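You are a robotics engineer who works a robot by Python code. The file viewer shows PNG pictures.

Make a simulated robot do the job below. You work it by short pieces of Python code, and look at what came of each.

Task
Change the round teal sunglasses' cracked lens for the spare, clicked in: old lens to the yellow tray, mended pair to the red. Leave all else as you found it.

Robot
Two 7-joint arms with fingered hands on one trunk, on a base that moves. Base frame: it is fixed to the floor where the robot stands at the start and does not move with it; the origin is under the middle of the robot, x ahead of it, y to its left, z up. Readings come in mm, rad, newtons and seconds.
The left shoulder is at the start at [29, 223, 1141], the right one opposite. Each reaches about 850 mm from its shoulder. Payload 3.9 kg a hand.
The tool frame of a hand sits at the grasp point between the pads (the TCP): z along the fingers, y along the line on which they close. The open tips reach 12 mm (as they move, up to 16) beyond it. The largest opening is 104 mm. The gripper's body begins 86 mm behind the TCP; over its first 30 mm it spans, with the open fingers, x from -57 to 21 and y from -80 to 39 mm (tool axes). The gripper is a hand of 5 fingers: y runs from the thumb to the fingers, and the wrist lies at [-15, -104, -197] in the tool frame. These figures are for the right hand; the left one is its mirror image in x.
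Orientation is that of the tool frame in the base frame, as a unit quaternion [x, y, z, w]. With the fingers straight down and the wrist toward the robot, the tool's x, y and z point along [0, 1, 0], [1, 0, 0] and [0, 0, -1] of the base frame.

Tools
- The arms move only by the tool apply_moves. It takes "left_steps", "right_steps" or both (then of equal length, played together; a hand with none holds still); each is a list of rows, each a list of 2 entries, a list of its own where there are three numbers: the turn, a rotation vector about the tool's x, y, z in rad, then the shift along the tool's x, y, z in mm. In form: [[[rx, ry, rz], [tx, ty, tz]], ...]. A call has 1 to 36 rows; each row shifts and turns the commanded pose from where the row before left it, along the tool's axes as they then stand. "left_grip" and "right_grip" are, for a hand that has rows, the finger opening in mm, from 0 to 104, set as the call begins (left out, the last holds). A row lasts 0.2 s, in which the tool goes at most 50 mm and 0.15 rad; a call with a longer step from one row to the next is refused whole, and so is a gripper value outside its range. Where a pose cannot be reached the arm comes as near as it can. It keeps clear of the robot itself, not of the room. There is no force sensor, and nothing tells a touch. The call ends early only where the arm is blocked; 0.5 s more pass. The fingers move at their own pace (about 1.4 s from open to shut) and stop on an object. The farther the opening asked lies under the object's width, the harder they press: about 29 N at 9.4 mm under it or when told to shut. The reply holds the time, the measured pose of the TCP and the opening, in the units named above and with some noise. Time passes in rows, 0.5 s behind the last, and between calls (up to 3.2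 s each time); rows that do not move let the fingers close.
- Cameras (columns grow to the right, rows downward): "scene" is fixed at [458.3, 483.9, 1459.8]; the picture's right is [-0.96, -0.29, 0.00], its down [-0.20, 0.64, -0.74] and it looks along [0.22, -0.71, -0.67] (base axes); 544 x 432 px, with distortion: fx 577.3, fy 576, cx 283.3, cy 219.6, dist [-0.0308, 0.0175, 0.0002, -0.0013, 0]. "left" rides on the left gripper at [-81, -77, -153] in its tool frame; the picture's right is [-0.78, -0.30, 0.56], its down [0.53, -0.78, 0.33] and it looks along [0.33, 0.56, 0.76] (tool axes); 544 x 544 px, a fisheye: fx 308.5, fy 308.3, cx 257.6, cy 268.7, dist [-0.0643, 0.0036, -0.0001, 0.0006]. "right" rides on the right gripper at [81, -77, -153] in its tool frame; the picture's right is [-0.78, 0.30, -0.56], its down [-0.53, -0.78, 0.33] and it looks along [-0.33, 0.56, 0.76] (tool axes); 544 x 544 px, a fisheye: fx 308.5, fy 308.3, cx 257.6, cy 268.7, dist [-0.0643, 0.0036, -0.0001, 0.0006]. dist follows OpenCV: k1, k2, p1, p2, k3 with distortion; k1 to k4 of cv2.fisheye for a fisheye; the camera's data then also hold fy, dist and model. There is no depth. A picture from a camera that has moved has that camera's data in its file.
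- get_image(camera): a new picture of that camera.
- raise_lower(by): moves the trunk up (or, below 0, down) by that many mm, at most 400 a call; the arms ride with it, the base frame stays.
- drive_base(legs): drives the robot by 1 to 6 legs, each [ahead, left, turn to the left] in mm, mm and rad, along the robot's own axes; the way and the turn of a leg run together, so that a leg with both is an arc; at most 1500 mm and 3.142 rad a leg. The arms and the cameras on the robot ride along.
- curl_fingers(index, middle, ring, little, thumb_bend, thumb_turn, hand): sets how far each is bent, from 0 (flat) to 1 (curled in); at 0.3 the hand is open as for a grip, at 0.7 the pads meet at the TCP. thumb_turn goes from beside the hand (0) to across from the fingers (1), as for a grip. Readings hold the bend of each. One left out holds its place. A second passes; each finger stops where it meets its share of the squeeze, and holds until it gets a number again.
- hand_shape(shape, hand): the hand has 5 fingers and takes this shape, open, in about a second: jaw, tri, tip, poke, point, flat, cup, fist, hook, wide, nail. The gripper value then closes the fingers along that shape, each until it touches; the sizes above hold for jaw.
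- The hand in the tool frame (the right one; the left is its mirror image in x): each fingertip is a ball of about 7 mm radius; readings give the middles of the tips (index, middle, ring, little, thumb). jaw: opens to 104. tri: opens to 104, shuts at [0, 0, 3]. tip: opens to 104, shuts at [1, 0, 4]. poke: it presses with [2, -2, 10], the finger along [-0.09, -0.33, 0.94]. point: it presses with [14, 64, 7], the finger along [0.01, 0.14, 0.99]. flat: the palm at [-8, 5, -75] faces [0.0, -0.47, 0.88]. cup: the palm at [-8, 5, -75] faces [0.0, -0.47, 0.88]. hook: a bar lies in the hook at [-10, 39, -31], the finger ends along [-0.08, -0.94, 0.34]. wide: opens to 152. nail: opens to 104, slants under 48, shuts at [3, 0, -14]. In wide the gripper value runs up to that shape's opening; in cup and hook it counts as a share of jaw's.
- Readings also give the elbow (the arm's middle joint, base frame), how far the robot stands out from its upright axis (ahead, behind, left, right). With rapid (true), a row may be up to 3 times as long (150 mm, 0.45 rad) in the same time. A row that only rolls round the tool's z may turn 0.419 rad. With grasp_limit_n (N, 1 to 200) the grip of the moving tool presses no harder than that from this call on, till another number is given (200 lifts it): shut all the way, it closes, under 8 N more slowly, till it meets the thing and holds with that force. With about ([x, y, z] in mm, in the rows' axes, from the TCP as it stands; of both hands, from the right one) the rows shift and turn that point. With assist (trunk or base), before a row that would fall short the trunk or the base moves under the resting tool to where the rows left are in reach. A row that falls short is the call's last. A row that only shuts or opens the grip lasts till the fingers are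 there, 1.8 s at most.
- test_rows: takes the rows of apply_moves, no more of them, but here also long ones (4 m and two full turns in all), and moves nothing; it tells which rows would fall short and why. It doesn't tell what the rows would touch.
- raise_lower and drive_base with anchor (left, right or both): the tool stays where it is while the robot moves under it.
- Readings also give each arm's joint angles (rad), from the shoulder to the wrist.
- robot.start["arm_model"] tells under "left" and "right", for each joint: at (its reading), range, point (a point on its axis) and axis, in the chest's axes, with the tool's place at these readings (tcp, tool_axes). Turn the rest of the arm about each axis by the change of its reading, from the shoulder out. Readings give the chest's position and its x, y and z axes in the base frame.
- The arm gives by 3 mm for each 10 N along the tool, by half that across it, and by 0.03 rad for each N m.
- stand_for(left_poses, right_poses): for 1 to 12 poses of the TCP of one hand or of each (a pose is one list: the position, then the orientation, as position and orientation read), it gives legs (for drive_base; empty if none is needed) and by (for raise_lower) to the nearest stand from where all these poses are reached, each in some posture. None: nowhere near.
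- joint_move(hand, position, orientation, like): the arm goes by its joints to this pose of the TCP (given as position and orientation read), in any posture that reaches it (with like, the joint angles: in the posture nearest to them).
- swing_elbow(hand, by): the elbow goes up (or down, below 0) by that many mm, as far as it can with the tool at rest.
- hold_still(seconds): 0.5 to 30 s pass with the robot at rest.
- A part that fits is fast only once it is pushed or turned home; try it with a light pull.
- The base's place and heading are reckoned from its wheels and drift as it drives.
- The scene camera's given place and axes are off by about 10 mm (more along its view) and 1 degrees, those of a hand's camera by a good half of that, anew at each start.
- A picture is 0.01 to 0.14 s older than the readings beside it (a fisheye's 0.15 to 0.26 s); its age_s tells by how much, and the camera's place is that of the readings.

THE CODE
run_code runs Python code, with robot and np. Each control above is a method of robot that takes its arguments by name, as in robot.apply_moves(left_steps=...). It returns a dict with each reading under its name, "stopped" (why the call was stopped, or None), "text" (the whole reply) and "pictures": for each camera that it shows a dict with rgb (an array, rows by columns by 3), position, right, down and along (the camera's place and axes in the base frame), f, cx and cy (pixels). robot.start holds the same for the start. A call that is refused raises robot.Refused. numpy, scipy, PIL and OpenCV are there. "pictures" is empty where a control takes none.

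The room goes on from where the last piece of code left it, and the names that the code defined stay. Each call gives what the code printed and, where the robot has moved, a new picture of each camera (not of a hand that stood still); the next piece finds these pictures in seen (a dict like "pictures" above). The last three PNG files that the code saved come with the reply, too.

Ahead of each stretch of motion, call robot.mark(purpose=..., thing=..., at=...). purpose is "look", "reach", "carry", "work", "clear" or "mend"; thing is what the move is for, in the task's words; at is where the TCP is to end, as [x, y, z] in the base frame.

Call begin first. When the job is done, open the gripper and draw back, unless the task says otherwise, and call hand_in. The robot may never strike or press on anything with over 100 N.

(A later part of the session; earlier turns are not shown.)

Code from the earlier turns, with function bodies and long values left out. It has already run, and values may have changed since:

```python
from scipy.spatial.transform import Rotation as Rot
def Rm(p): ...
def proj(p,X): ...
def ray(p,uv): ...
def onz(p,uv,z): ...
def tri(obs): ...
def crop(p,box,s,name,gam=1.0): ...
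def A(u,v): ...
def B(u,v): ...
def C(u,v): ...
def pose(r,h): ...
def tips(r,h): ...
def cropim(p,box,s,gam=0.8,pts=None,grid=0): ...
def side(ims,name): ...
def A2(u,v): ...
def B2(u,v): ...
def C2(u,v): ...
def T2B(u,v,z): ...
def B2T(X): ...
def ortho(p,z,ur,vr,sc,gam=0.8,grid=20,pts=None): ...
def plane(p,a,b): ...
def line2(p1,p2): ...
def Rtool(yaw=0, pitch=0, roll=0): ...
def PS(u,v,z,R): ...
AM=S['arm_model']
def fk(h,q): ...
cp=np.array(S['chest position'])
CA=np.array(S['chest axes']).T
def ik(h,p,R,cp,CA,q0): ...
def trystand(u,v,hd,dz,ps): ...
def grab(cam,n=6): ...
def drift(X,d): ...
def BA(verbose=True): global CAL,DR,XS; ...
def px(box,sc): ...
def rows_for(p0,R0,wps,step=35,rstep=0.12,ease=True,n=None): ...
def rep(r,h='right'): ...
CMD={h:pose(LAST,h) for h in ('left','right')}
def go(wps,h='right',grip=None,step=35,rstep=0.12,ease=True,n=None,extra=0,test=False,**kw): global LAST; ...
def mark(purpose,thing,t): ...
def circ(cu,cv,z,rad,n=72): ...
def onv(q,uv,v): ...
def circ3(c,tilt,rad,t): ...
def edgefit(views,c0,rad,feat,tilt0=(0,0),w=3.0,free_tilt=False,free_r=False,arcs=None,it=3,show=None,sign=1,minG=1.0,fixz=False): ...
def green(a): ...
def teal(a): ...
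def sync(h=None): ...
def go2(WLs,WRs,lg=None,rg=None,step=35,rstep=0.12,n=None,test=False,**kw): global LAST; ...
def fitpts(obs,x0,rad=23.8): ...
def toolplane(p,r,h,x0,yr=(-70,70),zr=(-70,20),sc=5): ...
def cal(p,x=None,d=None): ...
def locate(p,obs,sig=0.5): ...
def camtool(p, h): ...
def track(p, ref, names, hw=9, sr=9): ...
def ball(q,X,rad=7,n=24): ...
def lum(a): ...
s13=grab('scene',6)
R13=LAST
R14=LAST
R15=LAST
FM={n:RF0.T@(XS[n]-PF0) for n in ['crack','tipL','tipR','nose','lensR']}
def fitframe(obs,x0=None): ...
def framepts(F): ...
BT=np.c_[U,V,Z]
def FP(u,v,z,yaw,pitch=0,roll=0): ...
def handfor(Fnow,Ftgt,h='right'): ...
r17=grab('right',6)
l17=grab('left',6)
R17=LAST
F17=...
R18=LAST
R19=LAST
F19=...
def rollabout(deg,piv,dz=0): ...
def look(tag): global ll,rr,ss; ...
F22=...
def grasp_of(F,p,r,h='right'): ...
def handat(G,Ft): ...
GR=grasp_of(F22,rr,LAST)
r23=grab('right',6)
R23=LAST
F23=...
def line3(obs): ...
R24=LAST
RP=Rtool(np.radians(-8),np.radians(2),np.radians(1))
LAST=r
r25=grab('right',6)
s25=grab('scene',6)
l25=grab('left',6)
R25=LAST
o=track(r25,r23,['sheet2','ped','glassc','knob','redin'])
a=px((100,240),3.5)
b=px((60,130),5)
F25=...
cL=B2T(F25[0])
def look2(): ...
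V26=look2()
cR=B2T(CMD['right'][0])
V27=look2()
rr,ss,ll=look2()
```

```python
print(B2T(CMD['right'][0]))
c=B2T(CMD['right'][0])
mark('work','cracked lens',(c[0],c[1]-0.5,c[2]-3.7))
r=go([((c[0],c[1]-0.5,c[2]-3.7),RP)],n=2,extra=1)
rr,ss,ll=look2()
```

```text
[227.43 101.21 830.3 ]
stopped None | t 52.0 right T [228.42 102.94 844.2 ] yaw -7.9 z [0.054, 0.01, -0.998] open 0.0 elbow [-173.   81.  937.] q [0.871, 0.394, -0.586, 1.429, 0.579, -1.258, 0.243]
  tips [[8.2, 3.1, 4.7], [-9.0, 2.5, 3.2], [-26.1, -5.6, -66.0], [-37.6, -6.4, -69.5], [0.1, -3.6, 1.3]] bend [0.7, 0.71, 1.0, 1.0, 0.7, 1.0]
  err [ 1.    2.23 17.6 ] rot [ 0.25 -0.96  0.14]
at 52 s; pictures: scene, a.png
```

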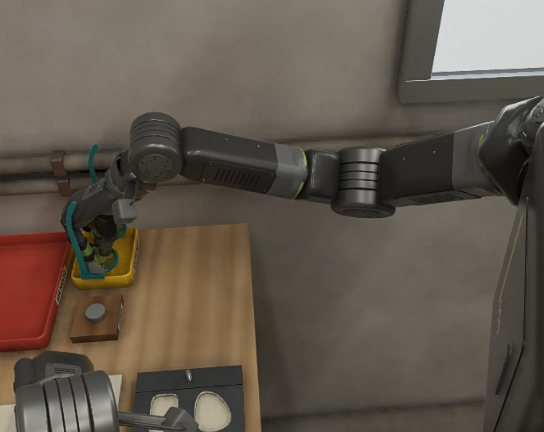

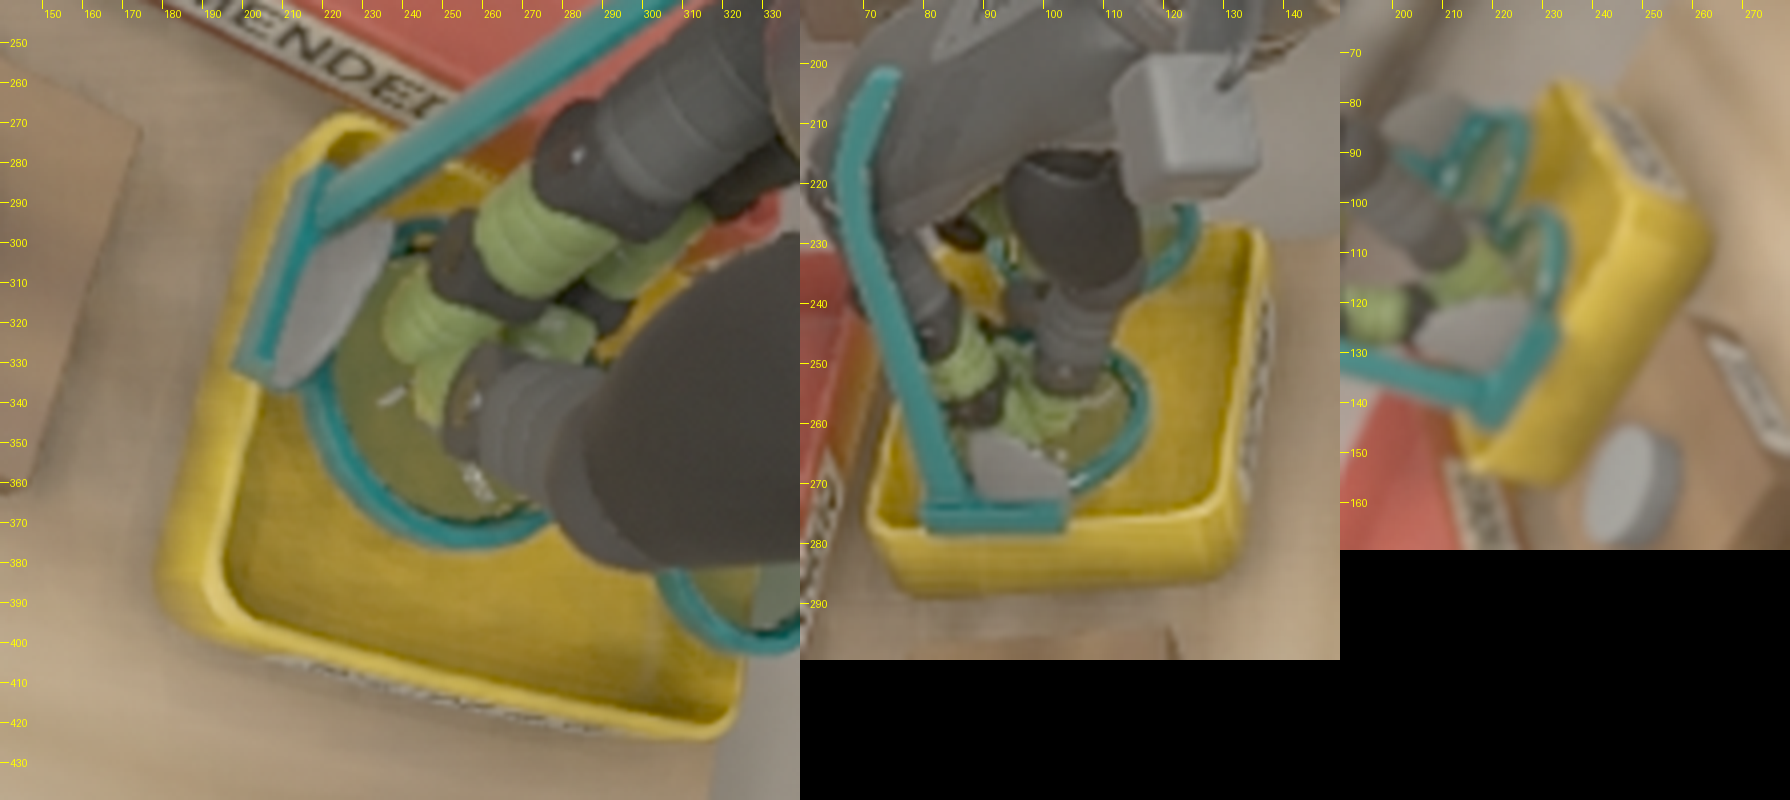

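```python
print({k:(B2T(v).round(1).tolist() if np.shape(v)==(3,) else v) for k,v in XS.items()})
side([cropim(ss,(55,135,145,300),6,gam=.6,grid=10),cropim(rr,(150,160,460,430),3.5,gam=.6,grid=20)],'a.png')
```

```text
{'crack': [67.1, 211.0, 802.8], 'tipL': [68.4, 245.1, 947.1], 'tipR': [44.4, 113.4, 947.2], 'corner': [-0.8, 1.5, 799.1], 'lensR': [55.1, 144.3, 800.2], 'spare': [230.7, 196.3, 827.0], 'blockc': [193.2, 228.3, 813.8], 'blockc_low': [193.6, 228.7, 800.0], 'nose': [72.4, 177.7, 814.8], 'sheet1': [179.2, 289.7, 804.4], 'sheet2': [311.7, 289.6, 805.2], 'mat1': [155.6, 299.0, 818.2], 'mat2': [19.4, 299.7, 816.0], 'pegG': [278.3, 326.1, 813.9], 'pegP': [211.9, 326.4, 813.7], 'clampU': [300.7, -42.3, 908.5], 'clampL': [298.6, -36.4, 869.8], 'ped': [224.4, 193.1, 823.8], 'knob': [407.3, 287.9, 817.7], 'glassc': [346.3, 273.7, 814.5], 'redin': [472.5, 31.8, 811.0], 'redtopL': [291.0, 232.0, 824.6], 'pegB': [211.3, 399.4, 814.2], 'pegPink': [278.2, 399.0, 815.1]}
at 52 s; pictures: a.png
```

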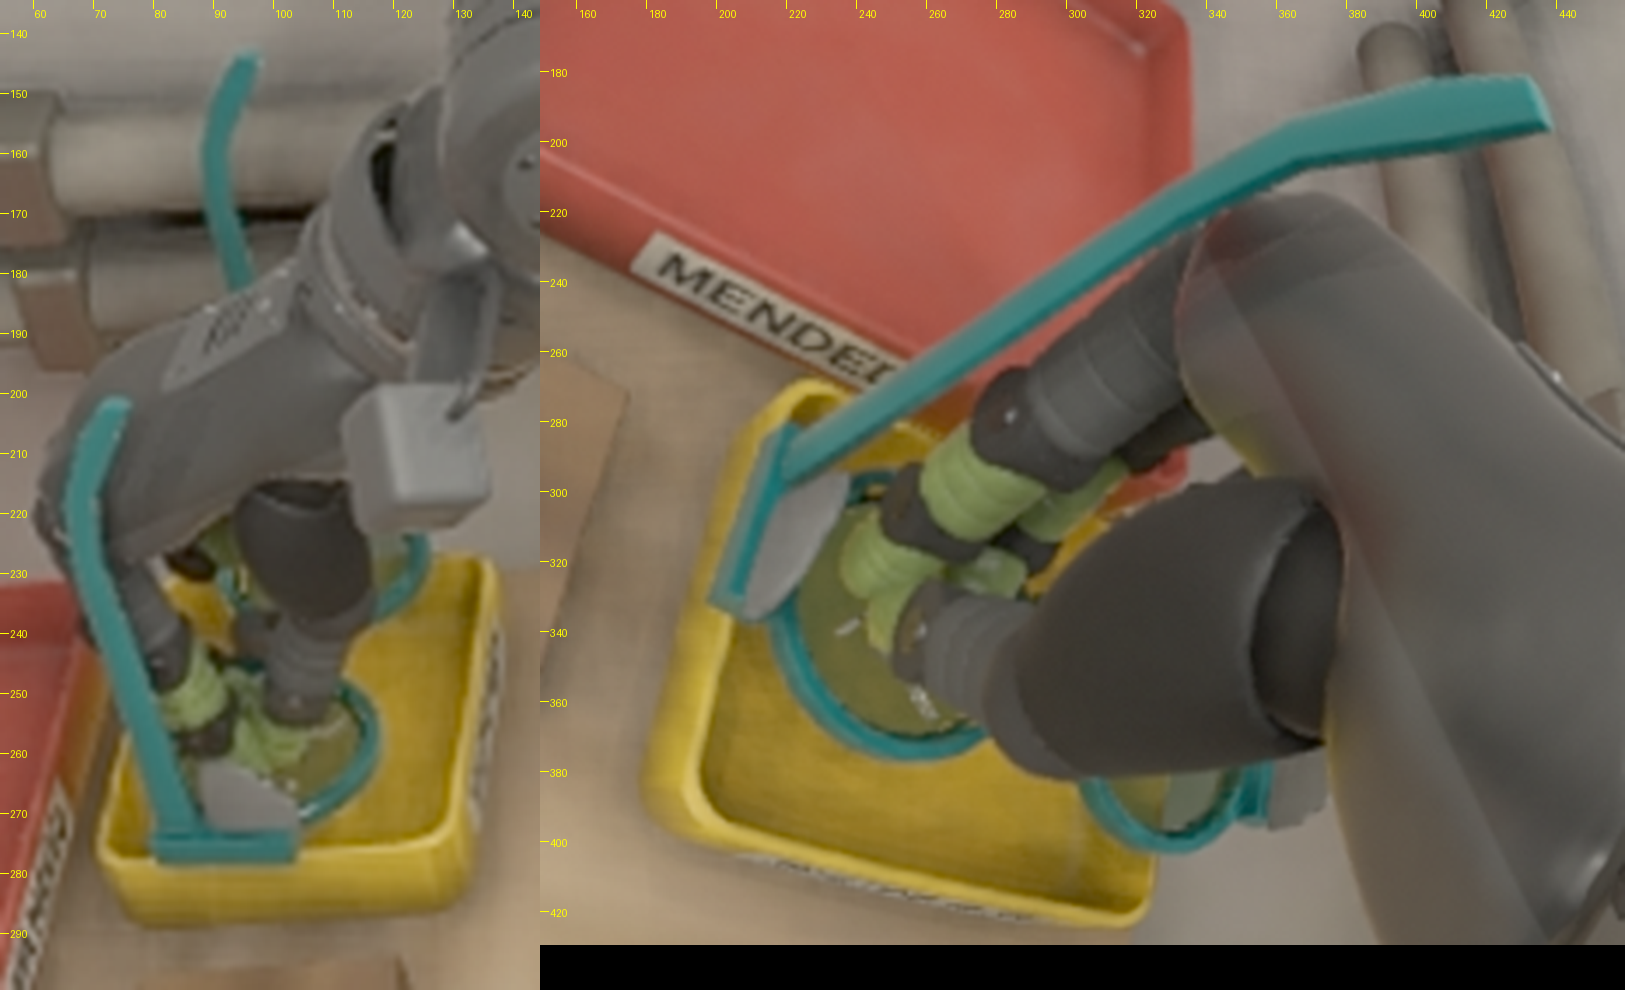

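```python
print(FM)
P=px((55,135,145,300),6); Q=px((150,160,460,430),3.5)
o=track(rr,r17,['sheet1','sheet2','pegG','blockc_low','blockc','glassc','knob']); print(o); locate(rr,o)
Fn=fitframe([(ss,'tipL',P(116,403)),(ss,'tipR',P(247,62)),(rr,'tipL',Q(1540-540,103))],np.r_[228.5,98,826.5,0,0,0])
x=edgefit([rr],np.r_[229,98,830.],27.8,teal,arcs=[[(100,215)]],fixz=True,show='a.png')
print('GR',GR[0],Rot.from_matrix(GR[1]).as_euler('xyz',degrees=True))
for nm,F in [('F17',F17),('F19',F19),('F22',F22),('F23',F23),('F25',F25)]:
    print(nm,B2T(F[0]),Rot.from_matrix(BT.T@F[1]).as_euler('ZYX',degrees=True))
for nm,R_ in [('R13',R13),('R14',R14),('R15',R15),('R16',R16),('R17',R17),('R18',R18),('R19',R19),('R23',R23),('R24',R24),('R25',R25)]:
    print(nm,end=' '); rep(R_)
cp=np.array(LAST['chest position']); CA=np.array(LAST['chest axes']).T; q0=np.array(LAST['right_joint angles'])
print(np.array(AM['right']['range']))
for yaw in [0,-20,-45,-60,-75]:
    for pit in [0,19]:
        q,e,pts=ik('right',T2B(224,193,835),Rtool(np.radians(yaw),np.radians(pit),0),cp,CA,q0); print(yaw,pit,q.round(2),round(e,1),B2T(pts[3]).round(),B2T(pts[5]).round())
```

```text
{'crack': array([ 0.04, -2.65,  2.77]), 'tipL': array([ -4.63,  31.21, 147.09]), 'tipR': array([  -5.2 , -102.7 ,  147.17]), 'nose': array([ 11.13, -34.49,  14.83]), 'lensR': array([ -0.02, -70.4 ,   0.21]), 'nearbot': array([-13.17,  36.86,   0.2 ]), 'farbot': array([20.34, 38.06,  0.6 ]), 'shield': array([ 2.22, 32.59, 32.8 ])}
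{'sheet2': array([ 57.29, 147.98]), 'blockc_low': array([ 39.57, 316.08]), 'blockc': array([ 47.83, 300.61]), 'glassc': array([ 96.84, 122.91])}
fix [-0.07  0.02 -0.04] [-0.2  -0.06 -0.13] rms 4.33
frame at [229.36  99.49 827.75] yaw,pitch(fwd),roll(left up) [-3.39  0.33  0.7 ] res [-0.1  0.2  0.   0.   0.1  0. ]
circle [229.42  99.46 830.  ] tilt [-0. -0.] r 27.8 n [19] med 0.2
GR [ 34.26 -12.71   3.67] [-172.99  -20.86   84.63]
F17 [223.14 191.85 832.34] [ 0.19  1.39 -1.11]
F19 [223.85 194.11 825.55] [-0.15  0.39 -2.64]
F22 [225.14 194.23 825.36] [ 0.85  0.36 -2.89]
F23 [225.49  98.76 834.4 ] [-0.13 -0.02 -2.01]
F25 [226.33 101.91 829.79] [-1.94 -0.54 -0.99]
Traceback (most recent call last):
  File "code78", line 9, in <module>
    for nm,R_ in [('R13',R13),('R14',R14),('R15',R15),('R16',R16),('R17',R17),('R18',R18),('R19',R19),('R23',R23),('R24',R24),('R25',R25)]:
                                                             ^^^
NameError: name 'R16' is not defined
at 52 s; pictures: a.png
```

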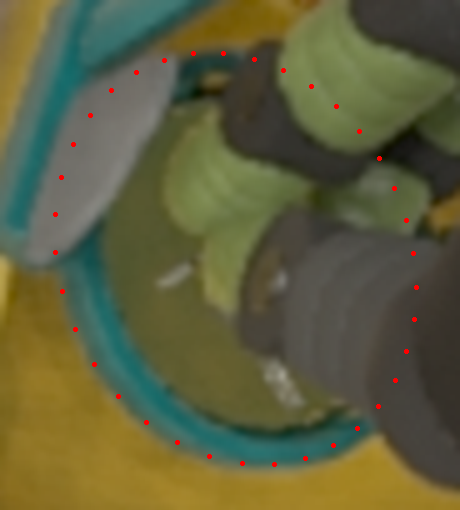

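```python
for nm in ['R13','R14','R15','R17','R18','R19','R23','R24','R25']:
    print(nm,end=' '); rep(globals()[nm])
cp=np.array(LAST['chest position']); CA=np.array(LAST['chest axes']).T; q0=np.array(LAST['right_joint angles'])
print(np.array(AM['right']['range']))
for yaw in [0,-20,-45,-60,-75]:
    for pit in [0,19]:
        q,e,pts=ik('right',T2B(224,193,835),Rtool(np.radians(yaw),np.radians(pit),0),cp,CA,q0); print(yaw,pit,q.round(2),round(e,1),B2T(pts[3]).round(),B2T(pts[5]).round())
side([cropim(rr,(205,280,300,385),9,gam=.6,grid=10),cropim(rr,(290,360,380,420),9,gam=.6,grid=10)],'a.png')
```

```text
R13 stopped None | t 30.3 right T [ 65.41 177.49 814.7 ] yaw -8.7 z [0.01, -0.063, -0.998] open 46.0 elbow [-289.   36.  931.] q [0.611, 0.721, -0.806, 2.14, 0.443, -1.419, 0.71]
  tips [[8.9, 30.5, 3.9], [-8.2, 29.7, 4.1], [-24.8, -7.0, -56.1], [-36.2, -8.1, -62.2], [0.6, -30.7, 3.3]] bend [0.53, 0.53, 0.95, 0.96, 0.51, 1.0]
R14 stopped None | t 33.4 right T [ 64.99 179.3  812.6 ] yaw -8.8 z [0.012, -0.059, -0.998] open 2.4 elbow [-299.   85.  881.] q [0.436, 0.553, -0.565, 2.14, 0.354, -1.506, 0.497]
  tips [[9.5, 6.9, 4.1], [-7.7, 11.1, 3.8], [-24.8, -7.0, -56.1], [-36.2, -8.1, -62.2], [0.0, -8.4, 2.1]] bend [0.69, 0.67, 0.95, 0.96, 0.69, 1.0]
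R15 stopped None | t 34.7 right T [ 64.28 178.4  824.5 ] yaw -8.5 z [0.013, -0.061, -0.998] open 1.2 elbow [-290.   82.  885.] q [0.459, 0.552, -0.557, 2.159, 0.374, -1.545, 0.497]
  tips [[8.2, 2.9, 2.7], [-9.0, 9.0, 3.4], [-25.5, -5.5, -63.8], [-36.9, -6.8, -68.6], [0.8, -5.0, 1.8]] bend [0.71, 0.69, 1.0, 1.0, 0.71, 1.0]
R17 stopped None | t 37.6 right T [230.14 156.71 846.2 ] yaw -2.2 z [0.313, -0.081, -0.946] open 1.5 elbow [-210.  104.  898.] q [0.677, 0.38, -0.593, 1.686, 0.335, -1.058, 0.293]
  tips [[8.2, 2.9, 2.7], [-9.0, 9.0, 3.4], [-24.6, -5.4, -65.0], [-36.8, -4.6, -69.8], [0.3, -4.0, 0.7]] bend [0.71, 0.68, 1.0, 1.0, 0.7, 1.0]
R18 stopped None | t 38.8 right T [230.88 159.44 839.9 ] yaw -2.4 z [0.331, -0.096, -0.939] open 1.5 elbow [-216.  107.  894.] q [0.654, 0.37, -0.597, 1.686, 0.288, -1.028, 0.309]
  tips [[8.2, 2.9, 2.7], [-9.0, 9.0, 3.4], [-24.6, -5.4, -65.0], [-36.8, -4.6, -69.8], [0.3, -4.0, 0.7]] bend [0.71, 0.68, 1.0, 1.0, 0.7, 1.0]
R19 stopped None | t 39.5 right T [230.47 159.51 839.4 ] yaw -2.3 z [0.335, -0.098, -0.937] open 1.4 elbow [-215.  110.  892.] q [0.649, 0.37, -0.597, 1.686, 0.283, -1.021, 0.309]
  tips [[8.2, 2.9, 2.7], [-9.0, 9.0, 3.4], [-24.6, -5.4, -65.0], [-36.8, -4.6, -69.8], [0.3, -4.0, 0.7]] bend [0.71, 0.68, 1.0, 1.0, 0.7, 1.0]
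R23 stopped None | t 44.7 right T [231.9   63.59 847.4 ] yaw -3.0 z [0.354, -0.117, -0.928] open 1.6 elbow [-228.   70.  916.] q [0.698, 0.506, -0.527, 1.56, 0.492, -0.885, 0.159]
  tips [[7.5, 4.3, 3.2], [-8.8, 9.6, 3.5], [-24.6, -5.4, -65.0], [-36.8, -4.6, -69.8], [-1.0, -3.6, 1.2]] bend [0.71, 0.67, 1.0, 1.0, 0.71, 1.0]
R24 stopped None | t 45.6 right T [233.28  63.   840.2 ] yaw -3.6 z [0.358, -0.091, -0.929] open 1.6 elbow [-231.   71.  916.] q [0.691, 0.504, -0.522, 1.538, 0.52, -0.859, 0.15]
  tips [[7.5, 4.3, 3.2], [-9.3, 10.0, 5.6], [-24.6, -5.4, -65.0], [-36.8, -4.6, -69.8], [-1.0, -3.6, 1.2]] bend [0.71, 0.67, 1.0, 1.0, 0.71, 1.0]
R25 stopped None | t 48.6 right T [224.34  94.68 858.  ] yaw -8.3 z [0.035, 0.008, -0.999] open 26.6 elbow [-172.   75.  948.] q [0.894, 0.415, -0.578, 1.454, 0.606, -1.311, 0.241]
  tips [[8.9, 19.8, 4.8], [-8.9, 20.1, 3.9], [-24.9, -6.8, -55.6], [-36.1, -7.8, -61.9], [-0.5, -20.6, 2.6]] bend [0.6, 0.6, 0.95, 0.96, 0.6, 1.0]
[[-1.15  2.97]
 [-0.4   2.57]
 [-2.57  2.57]
 [ 0.03  2.51]
 [-2.86  2.86]
 [-2.01  2.01]
 [-3.    3.  ]]
0 0 [ 0.86  0.29 -0.68  1.5   0.55 -1.33  0.26] 0.0 [-159.  113.  932.] [ 120.  178. 1032.]
0 19 [ 0.64  0.37 -0.62  1.7   0.38 -1.    0.3 ] 0.0 [-219.  112.  891.] [ 61. 178. 987.]
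-20 0 [ 0.84  0.22 -0.68  1.52  0.28 -1.47  0.61] 0.0 [-150.  136.  922.] [ 121.  215. 1032.]
-20 19 [ 0.62  0.24 -0.65  1.72 -0.04 -1.22  0.67] 0.0 [-203.  150.  877.] [ 66. 235. 987.]
-45 0 [ 0.85  0.1  -0.7   1.45  0.02 -1.67  0.98] 0.0 [-129.  169.  922.] [ 140.  256. 1032.]
-45 19 [ 0.71  0.12 -0.79  1.59 -0.34 -1.54  1.08] 0.0 [-163.  179.  889.] [ 98. 298. 987.]
-60 0 [ 0.89  0.03 -0.71  1.35 -0.09 -1.79  1.19] 0.0 [-113.  188.  930.] [ 159.  276. 1032.]
-60 19 [ 0.8   0.03 -0.86  1.43 -0.41 -1.73  1.29] 0.0 [-132.  196.  907.] [130. 327. 987.]
-75 0 [ 0.94 -0.04 -0.71  1.22 -0.14 -1.89  1.41] 0.0 [-95. 205. 944.] [ 182.  290. 1032.]
-75 19 [ 0.9  -0.06 -0.9   1.22 -0.41 -1.89  1.49] 0.0 [-101.  218.  932.] [167. 346. 987.]
at 52 s; pictures: a.png
```

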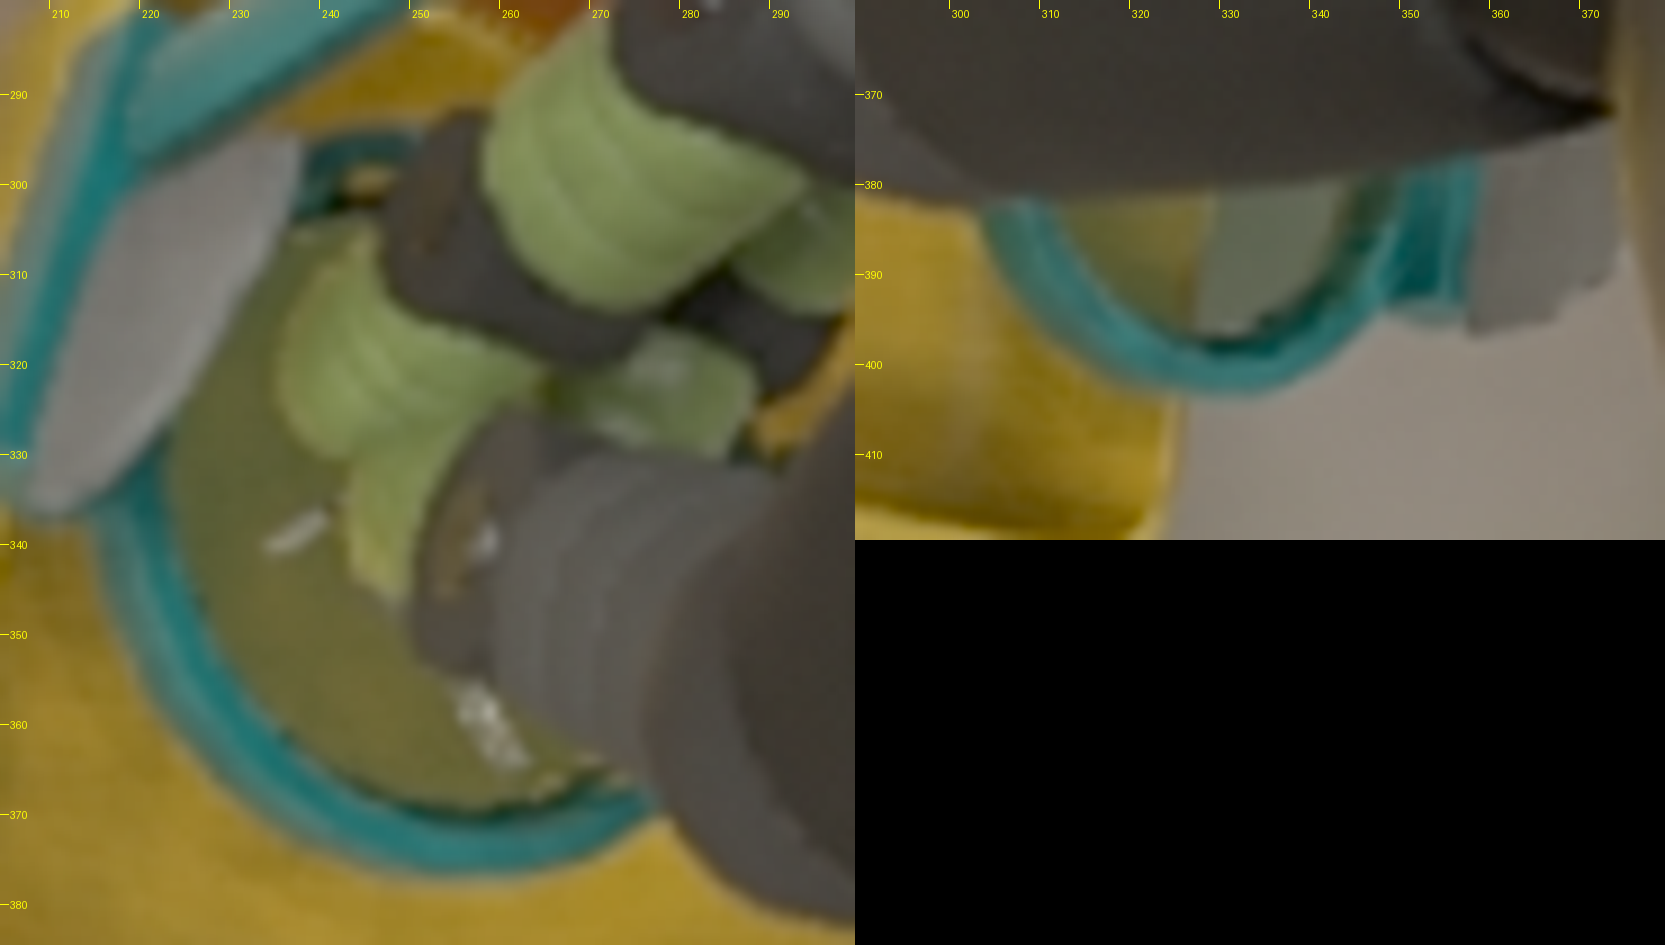

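```python
V28=(rr,ss,ll)
ims=[ortho(p,830.5,(195,265),(62,135),7,gam=.6,grid=10) for p in [r25,V26[0],V27[0],rr]]
side(ims,'a.png')
ims=[ortho(p,830.5,(195,265),(62,135),7,gam=.6,grid=10) for p in [s25,V26[1],V27[1],ss]]
side(ims,'b.png')
ims=[cropim(p,(195,85,245,140),9,gam=.6,grid=10) for p in [l25,V26[2],V27[2],ll]]
side(ims,'c.png')
```

```text
at 52 s; pictures: c.png
```

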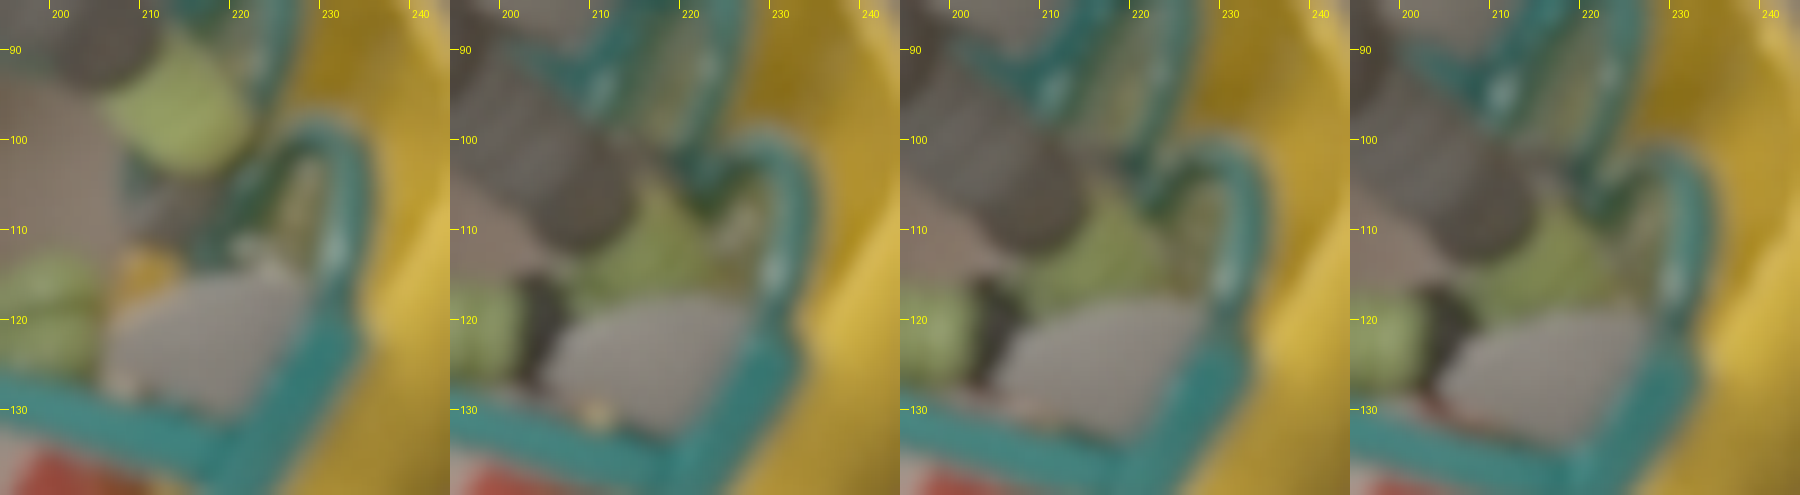

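```python
ims=[ortho(p,830.5,(195,265),(62,135),6,gam=.6,grid=10) for p in [r25,V26[0],V27[0],rr]]
side(ims,'a.png')
ims=[ortho(p,830.5,(195,265),(62,135),6,gam=.6,grid=10) for p in [s25,V26[1],V27[1],ss]]
side(ims,'b.png')
```

```text
at 52 s; pictures: a.png, b.png
```

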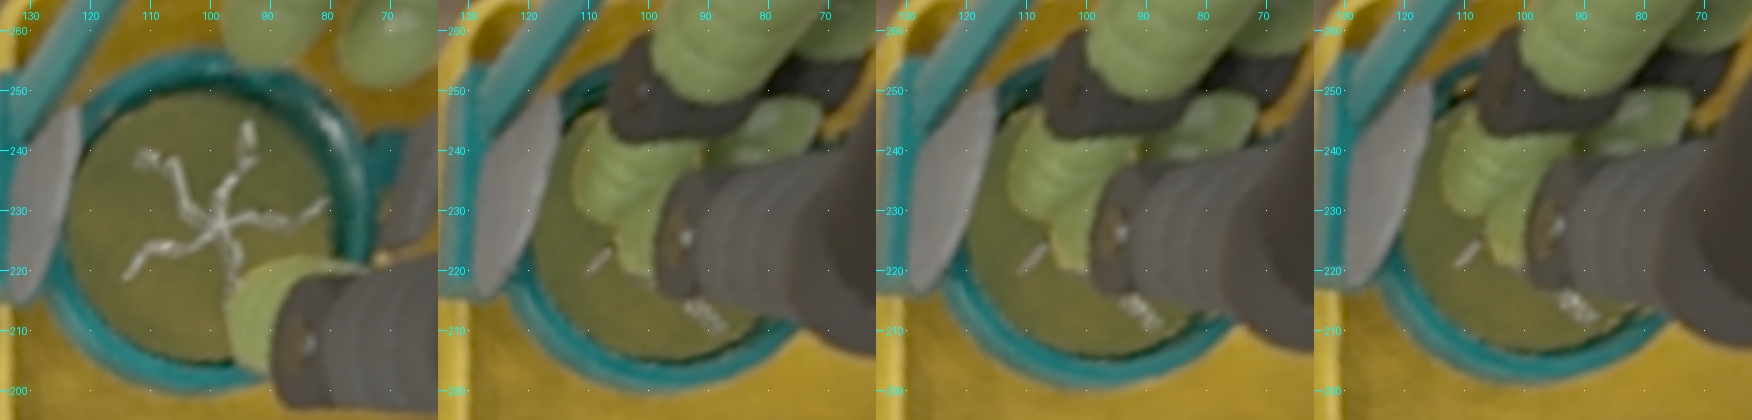

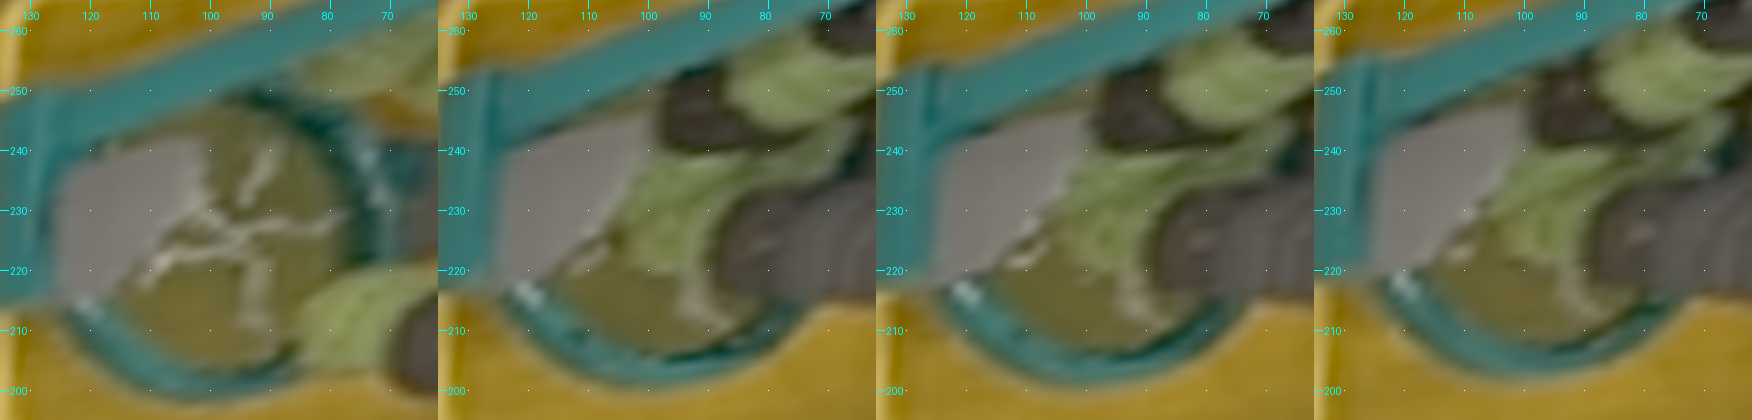

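```python
side([ortho(r17,826.5,(170,285),(10,145),6,gam=.7,grid=10),ortho(r17,803,(170,285),(10,145),6,gam=.7,grid=10)],'a.png')
side([ortho(s13,826.5,(170,285),(10,145),6,gam=.7,grid=10),ortho(s13,801,(170,285),(10,145),6,gam=.7,grid=10)],'b.png')
side([ortho(r25,826.5,(170,285),(10,145),6,gam=.7,grid=10),ortho(rr,826.5,(170,285),(10,145),6,gam=.7,grid=10)],'c.png')
print(B2T(cal(r17)['position']),B2T(cal(r25)['position']),B2T(cal(rr)['position']),B2T(cal(ss)['position']))
```

```text
[118.26 251.81 958.9 ] [ 157.8   187.36 1007.39] [157.75 191.53 993.35] [  -6.56  734.4  1474.57]
at 52 s; pictures: a.png, b.png, c.png
```

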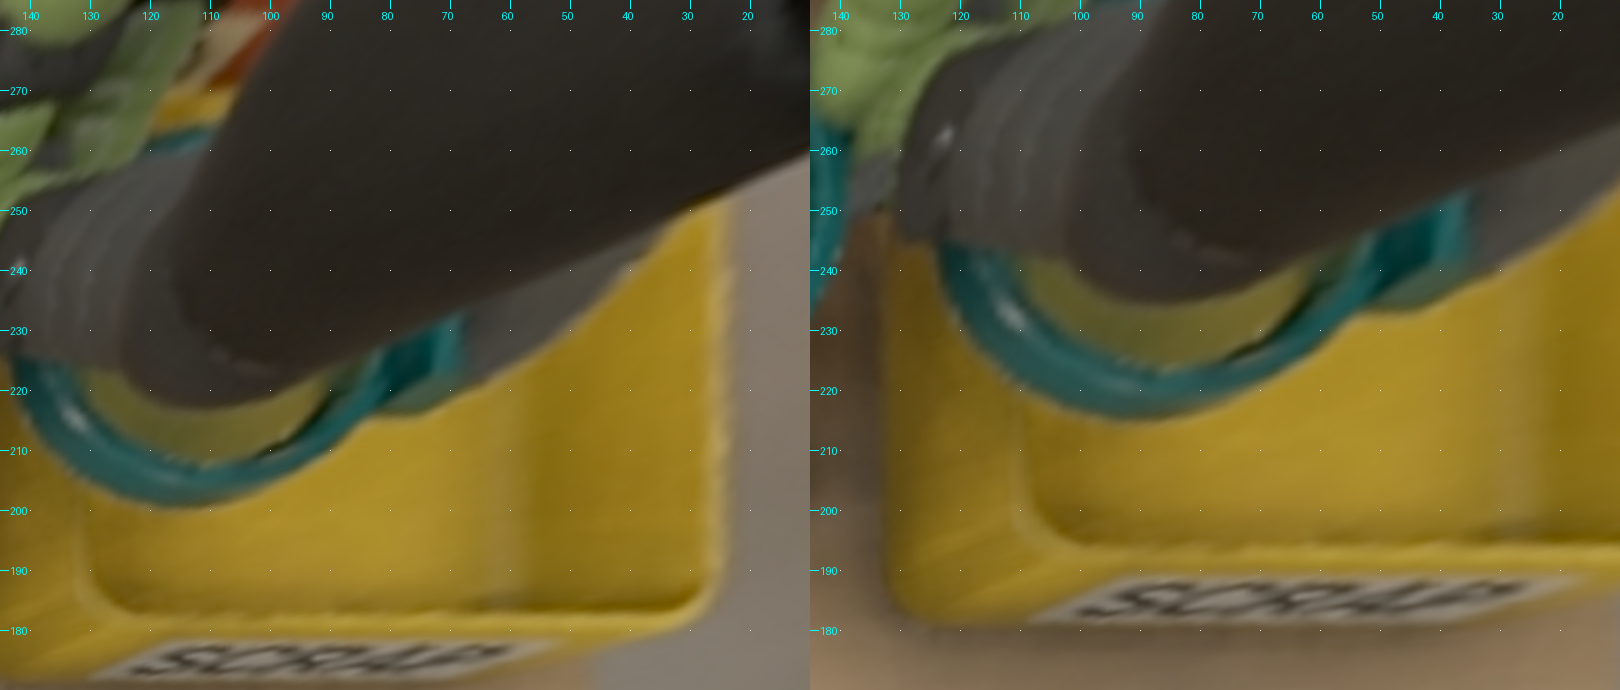

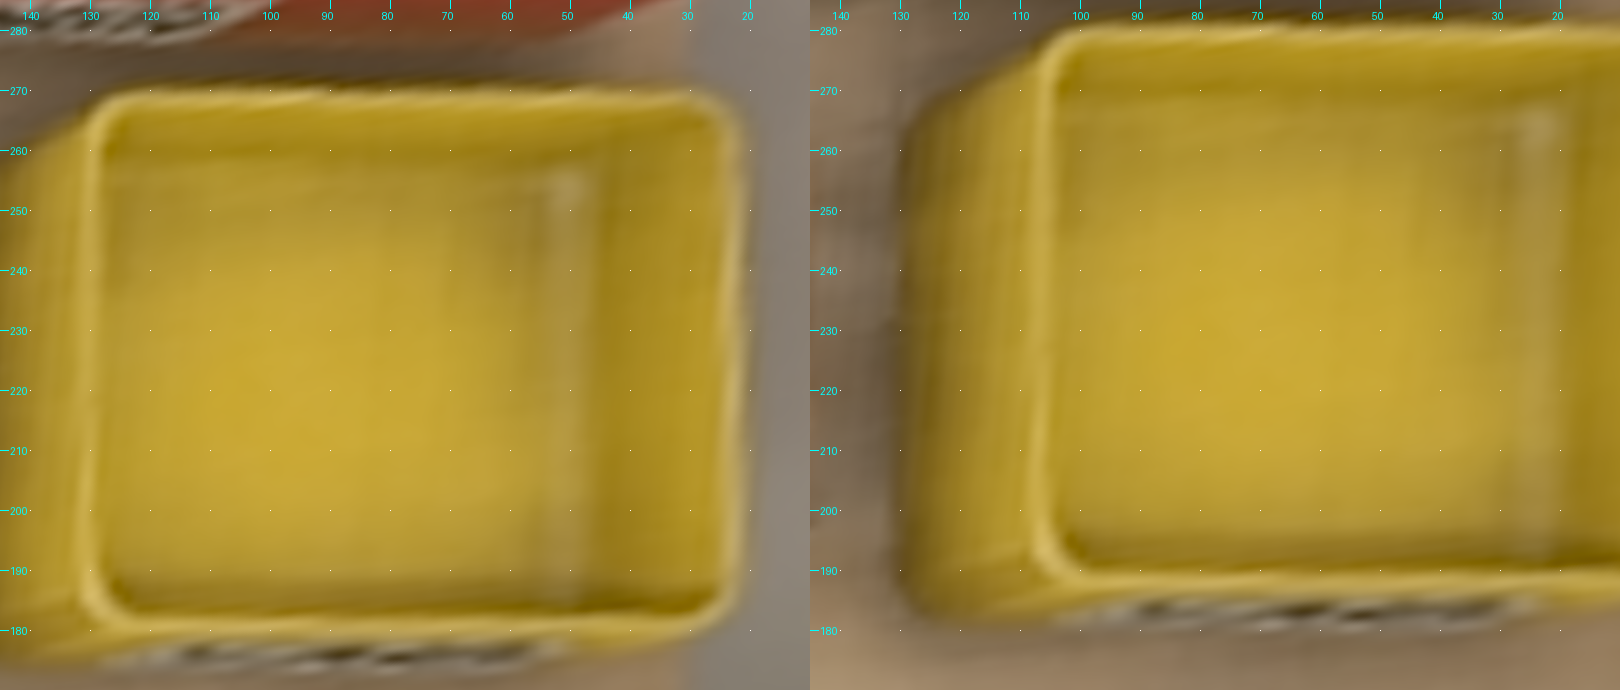

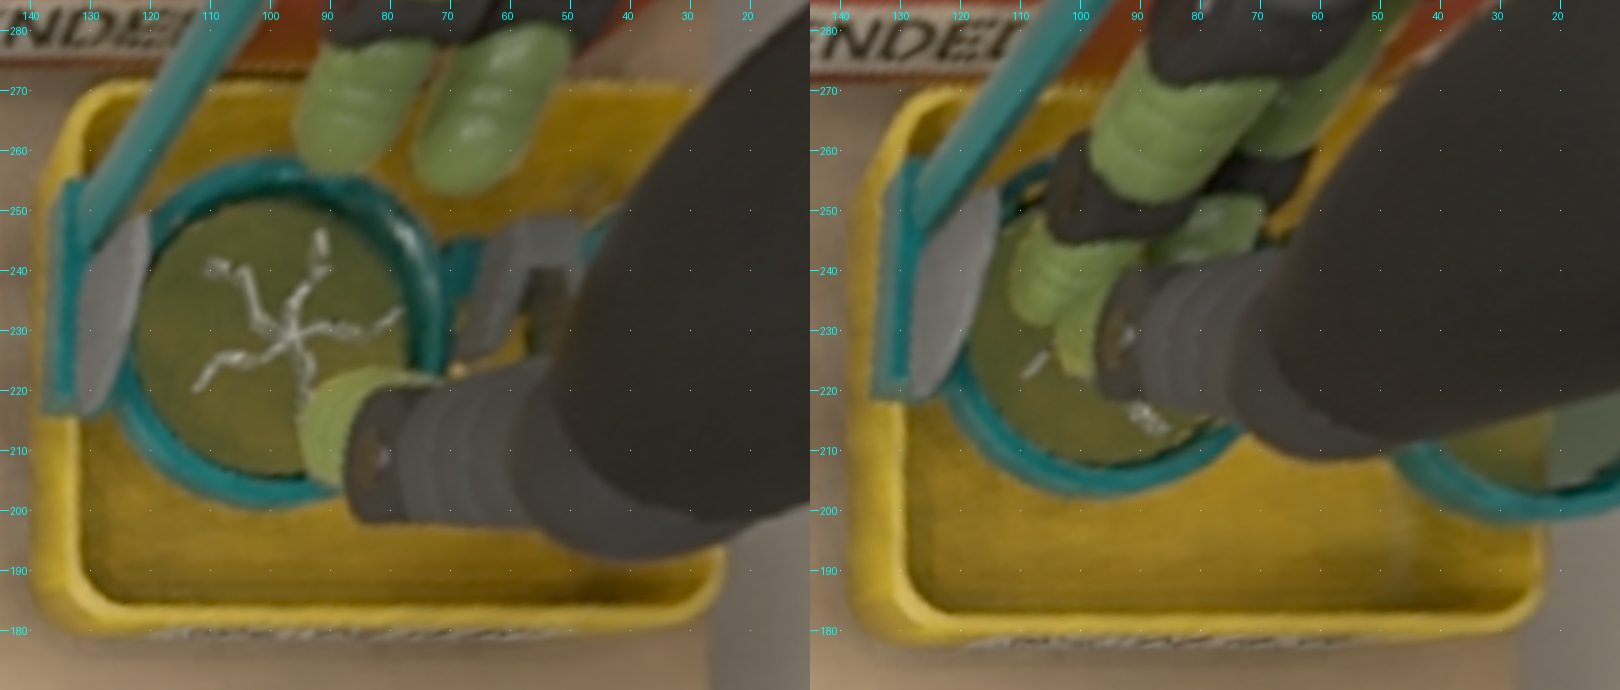

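```python
r29=grab('right',16)
side([cropim(p,(228,286,262,320),16,gam=.5,grid=10) for p in [V26[0],V27[0],r29]],'a.png')
side([cropim(p,(250,348,284,382),16,gam=.5,grid=10) for p in [V26[0],V27[0],r29]],'b.png')
one=[robot.get_image(camera='right')['pictures']['right'] for i in range(3)]
side([cropim(p,(228,286,262,320),16,gam=.5,grid=10) for p in one],'c.png')
```

```text
at 52 s; pictures: a.png, b.png, c.png
```

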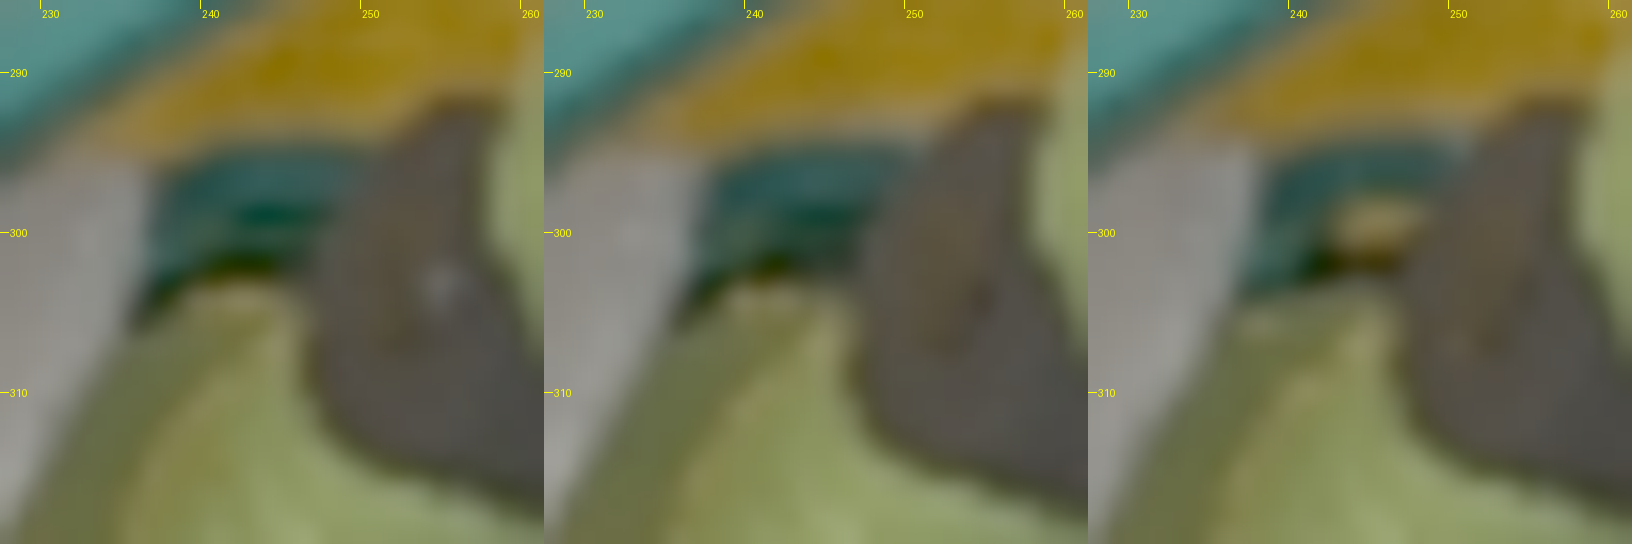

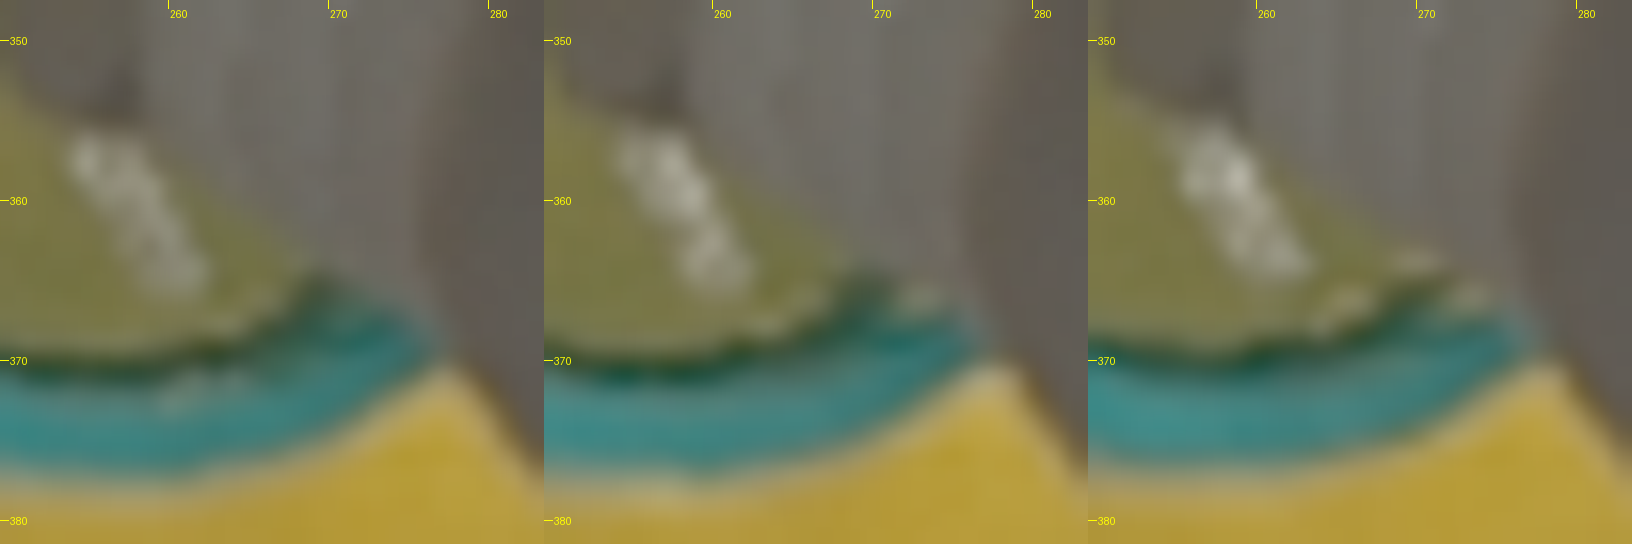

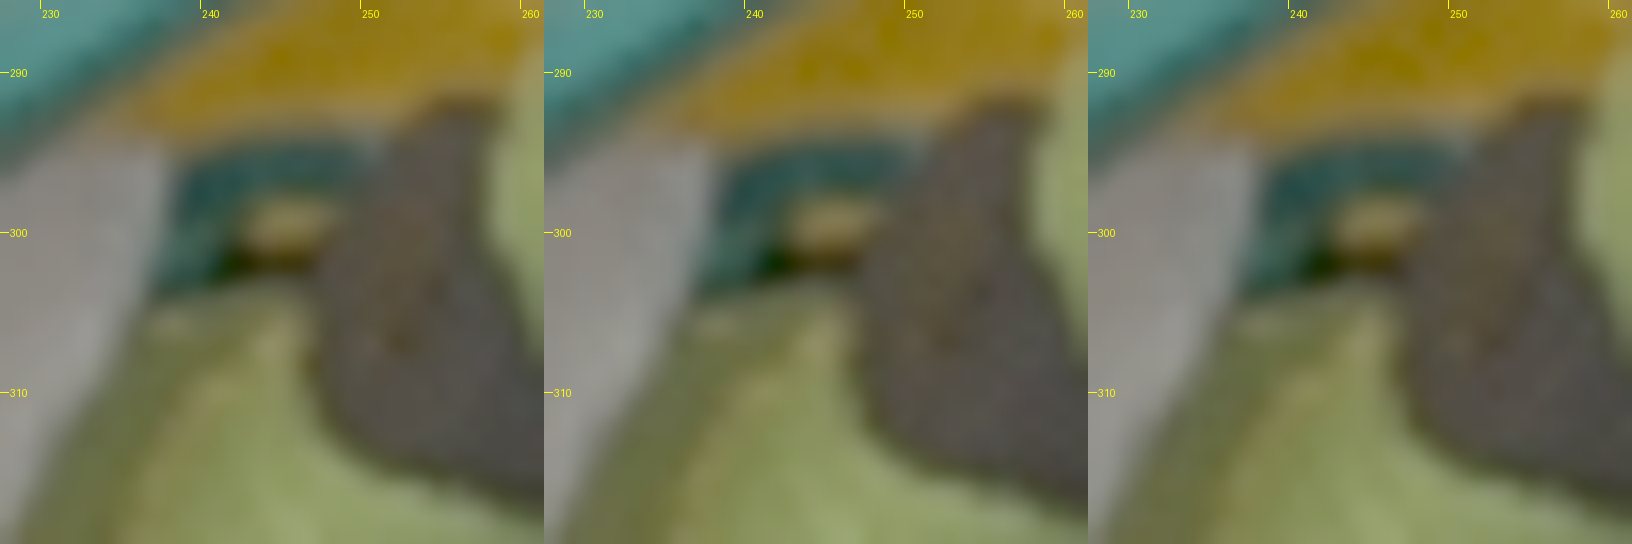

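```python
RG=Rtool(np.radians(-2.5),0,np.radians(-3.2))
mark('reach','round teal sunglasses',(234.3,65,856))
r=go([((228.2,102.2,849),RP)],n=3,ease=False)
r=go([((229.5,97,861),RP),((234.3,65,858),RG)],grip=44,n=5,grasp_limit_n=14)
r30,s30,l30=look2(); R30=r
side([cropim(s30,(55,135,145,300),6,gam=.6,grid=10),cropim(r30,(130,140,440,430),3.5,gam=.6,grid=20)],'b.png')
ortho(r30,830.5,(170,285),(10,145),6,gam=.7,grid=10).save('c.png')
```

```text
stopped None | t 53.3 right T [228.78 103.   850.1 ] yaw -8.0 z [0.038, 0.01, -0.999] open 0.0 elbow [-172.   84.  946.] q [0.885, 0.396, -0.586, 1.447, 0.583, -1.297, 0.253]
  tips [[7.2, 2.4, 4.9], [-8.8, 3.1, 2.8], [-26.1, -5.6, -66.0], [-37.6, -6.4, -69.5], [0.0, -5.0, 3.0]] bend [0.7, 0.71, 1.0, 1.0, 0.7, 1.0]
  err [0.58 0.8  1.1 ] rot [-0.11 -0.11 -0.02]
stopped None | t 55.0 right T [235.16  65.35 860.6 ] yaw -2.4 z [-0.0, -0.052, -0.999] open 42.8 elbow [-160.   73.  966.] q [0.972, 0.415, -0.595, 1.312, 0.674, -1.286, 0.049]
  tips [[8.7, 28.2, 4.6], [-8.8, 28.5, 4.3], [-25.2, -7.2, -54.9], [-35.7, -9.4, -60.8], [0.3, -30.3, 3.0]] bend [0.53, 0.53, 0.95, 0.96, 0.54, 1.0]
  err [0.86 0.35 2.6 ] rot [ 0.24 -0.03  0.08]
at 55 s; pictures: scene, right, a.png, b.png, c.png
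```

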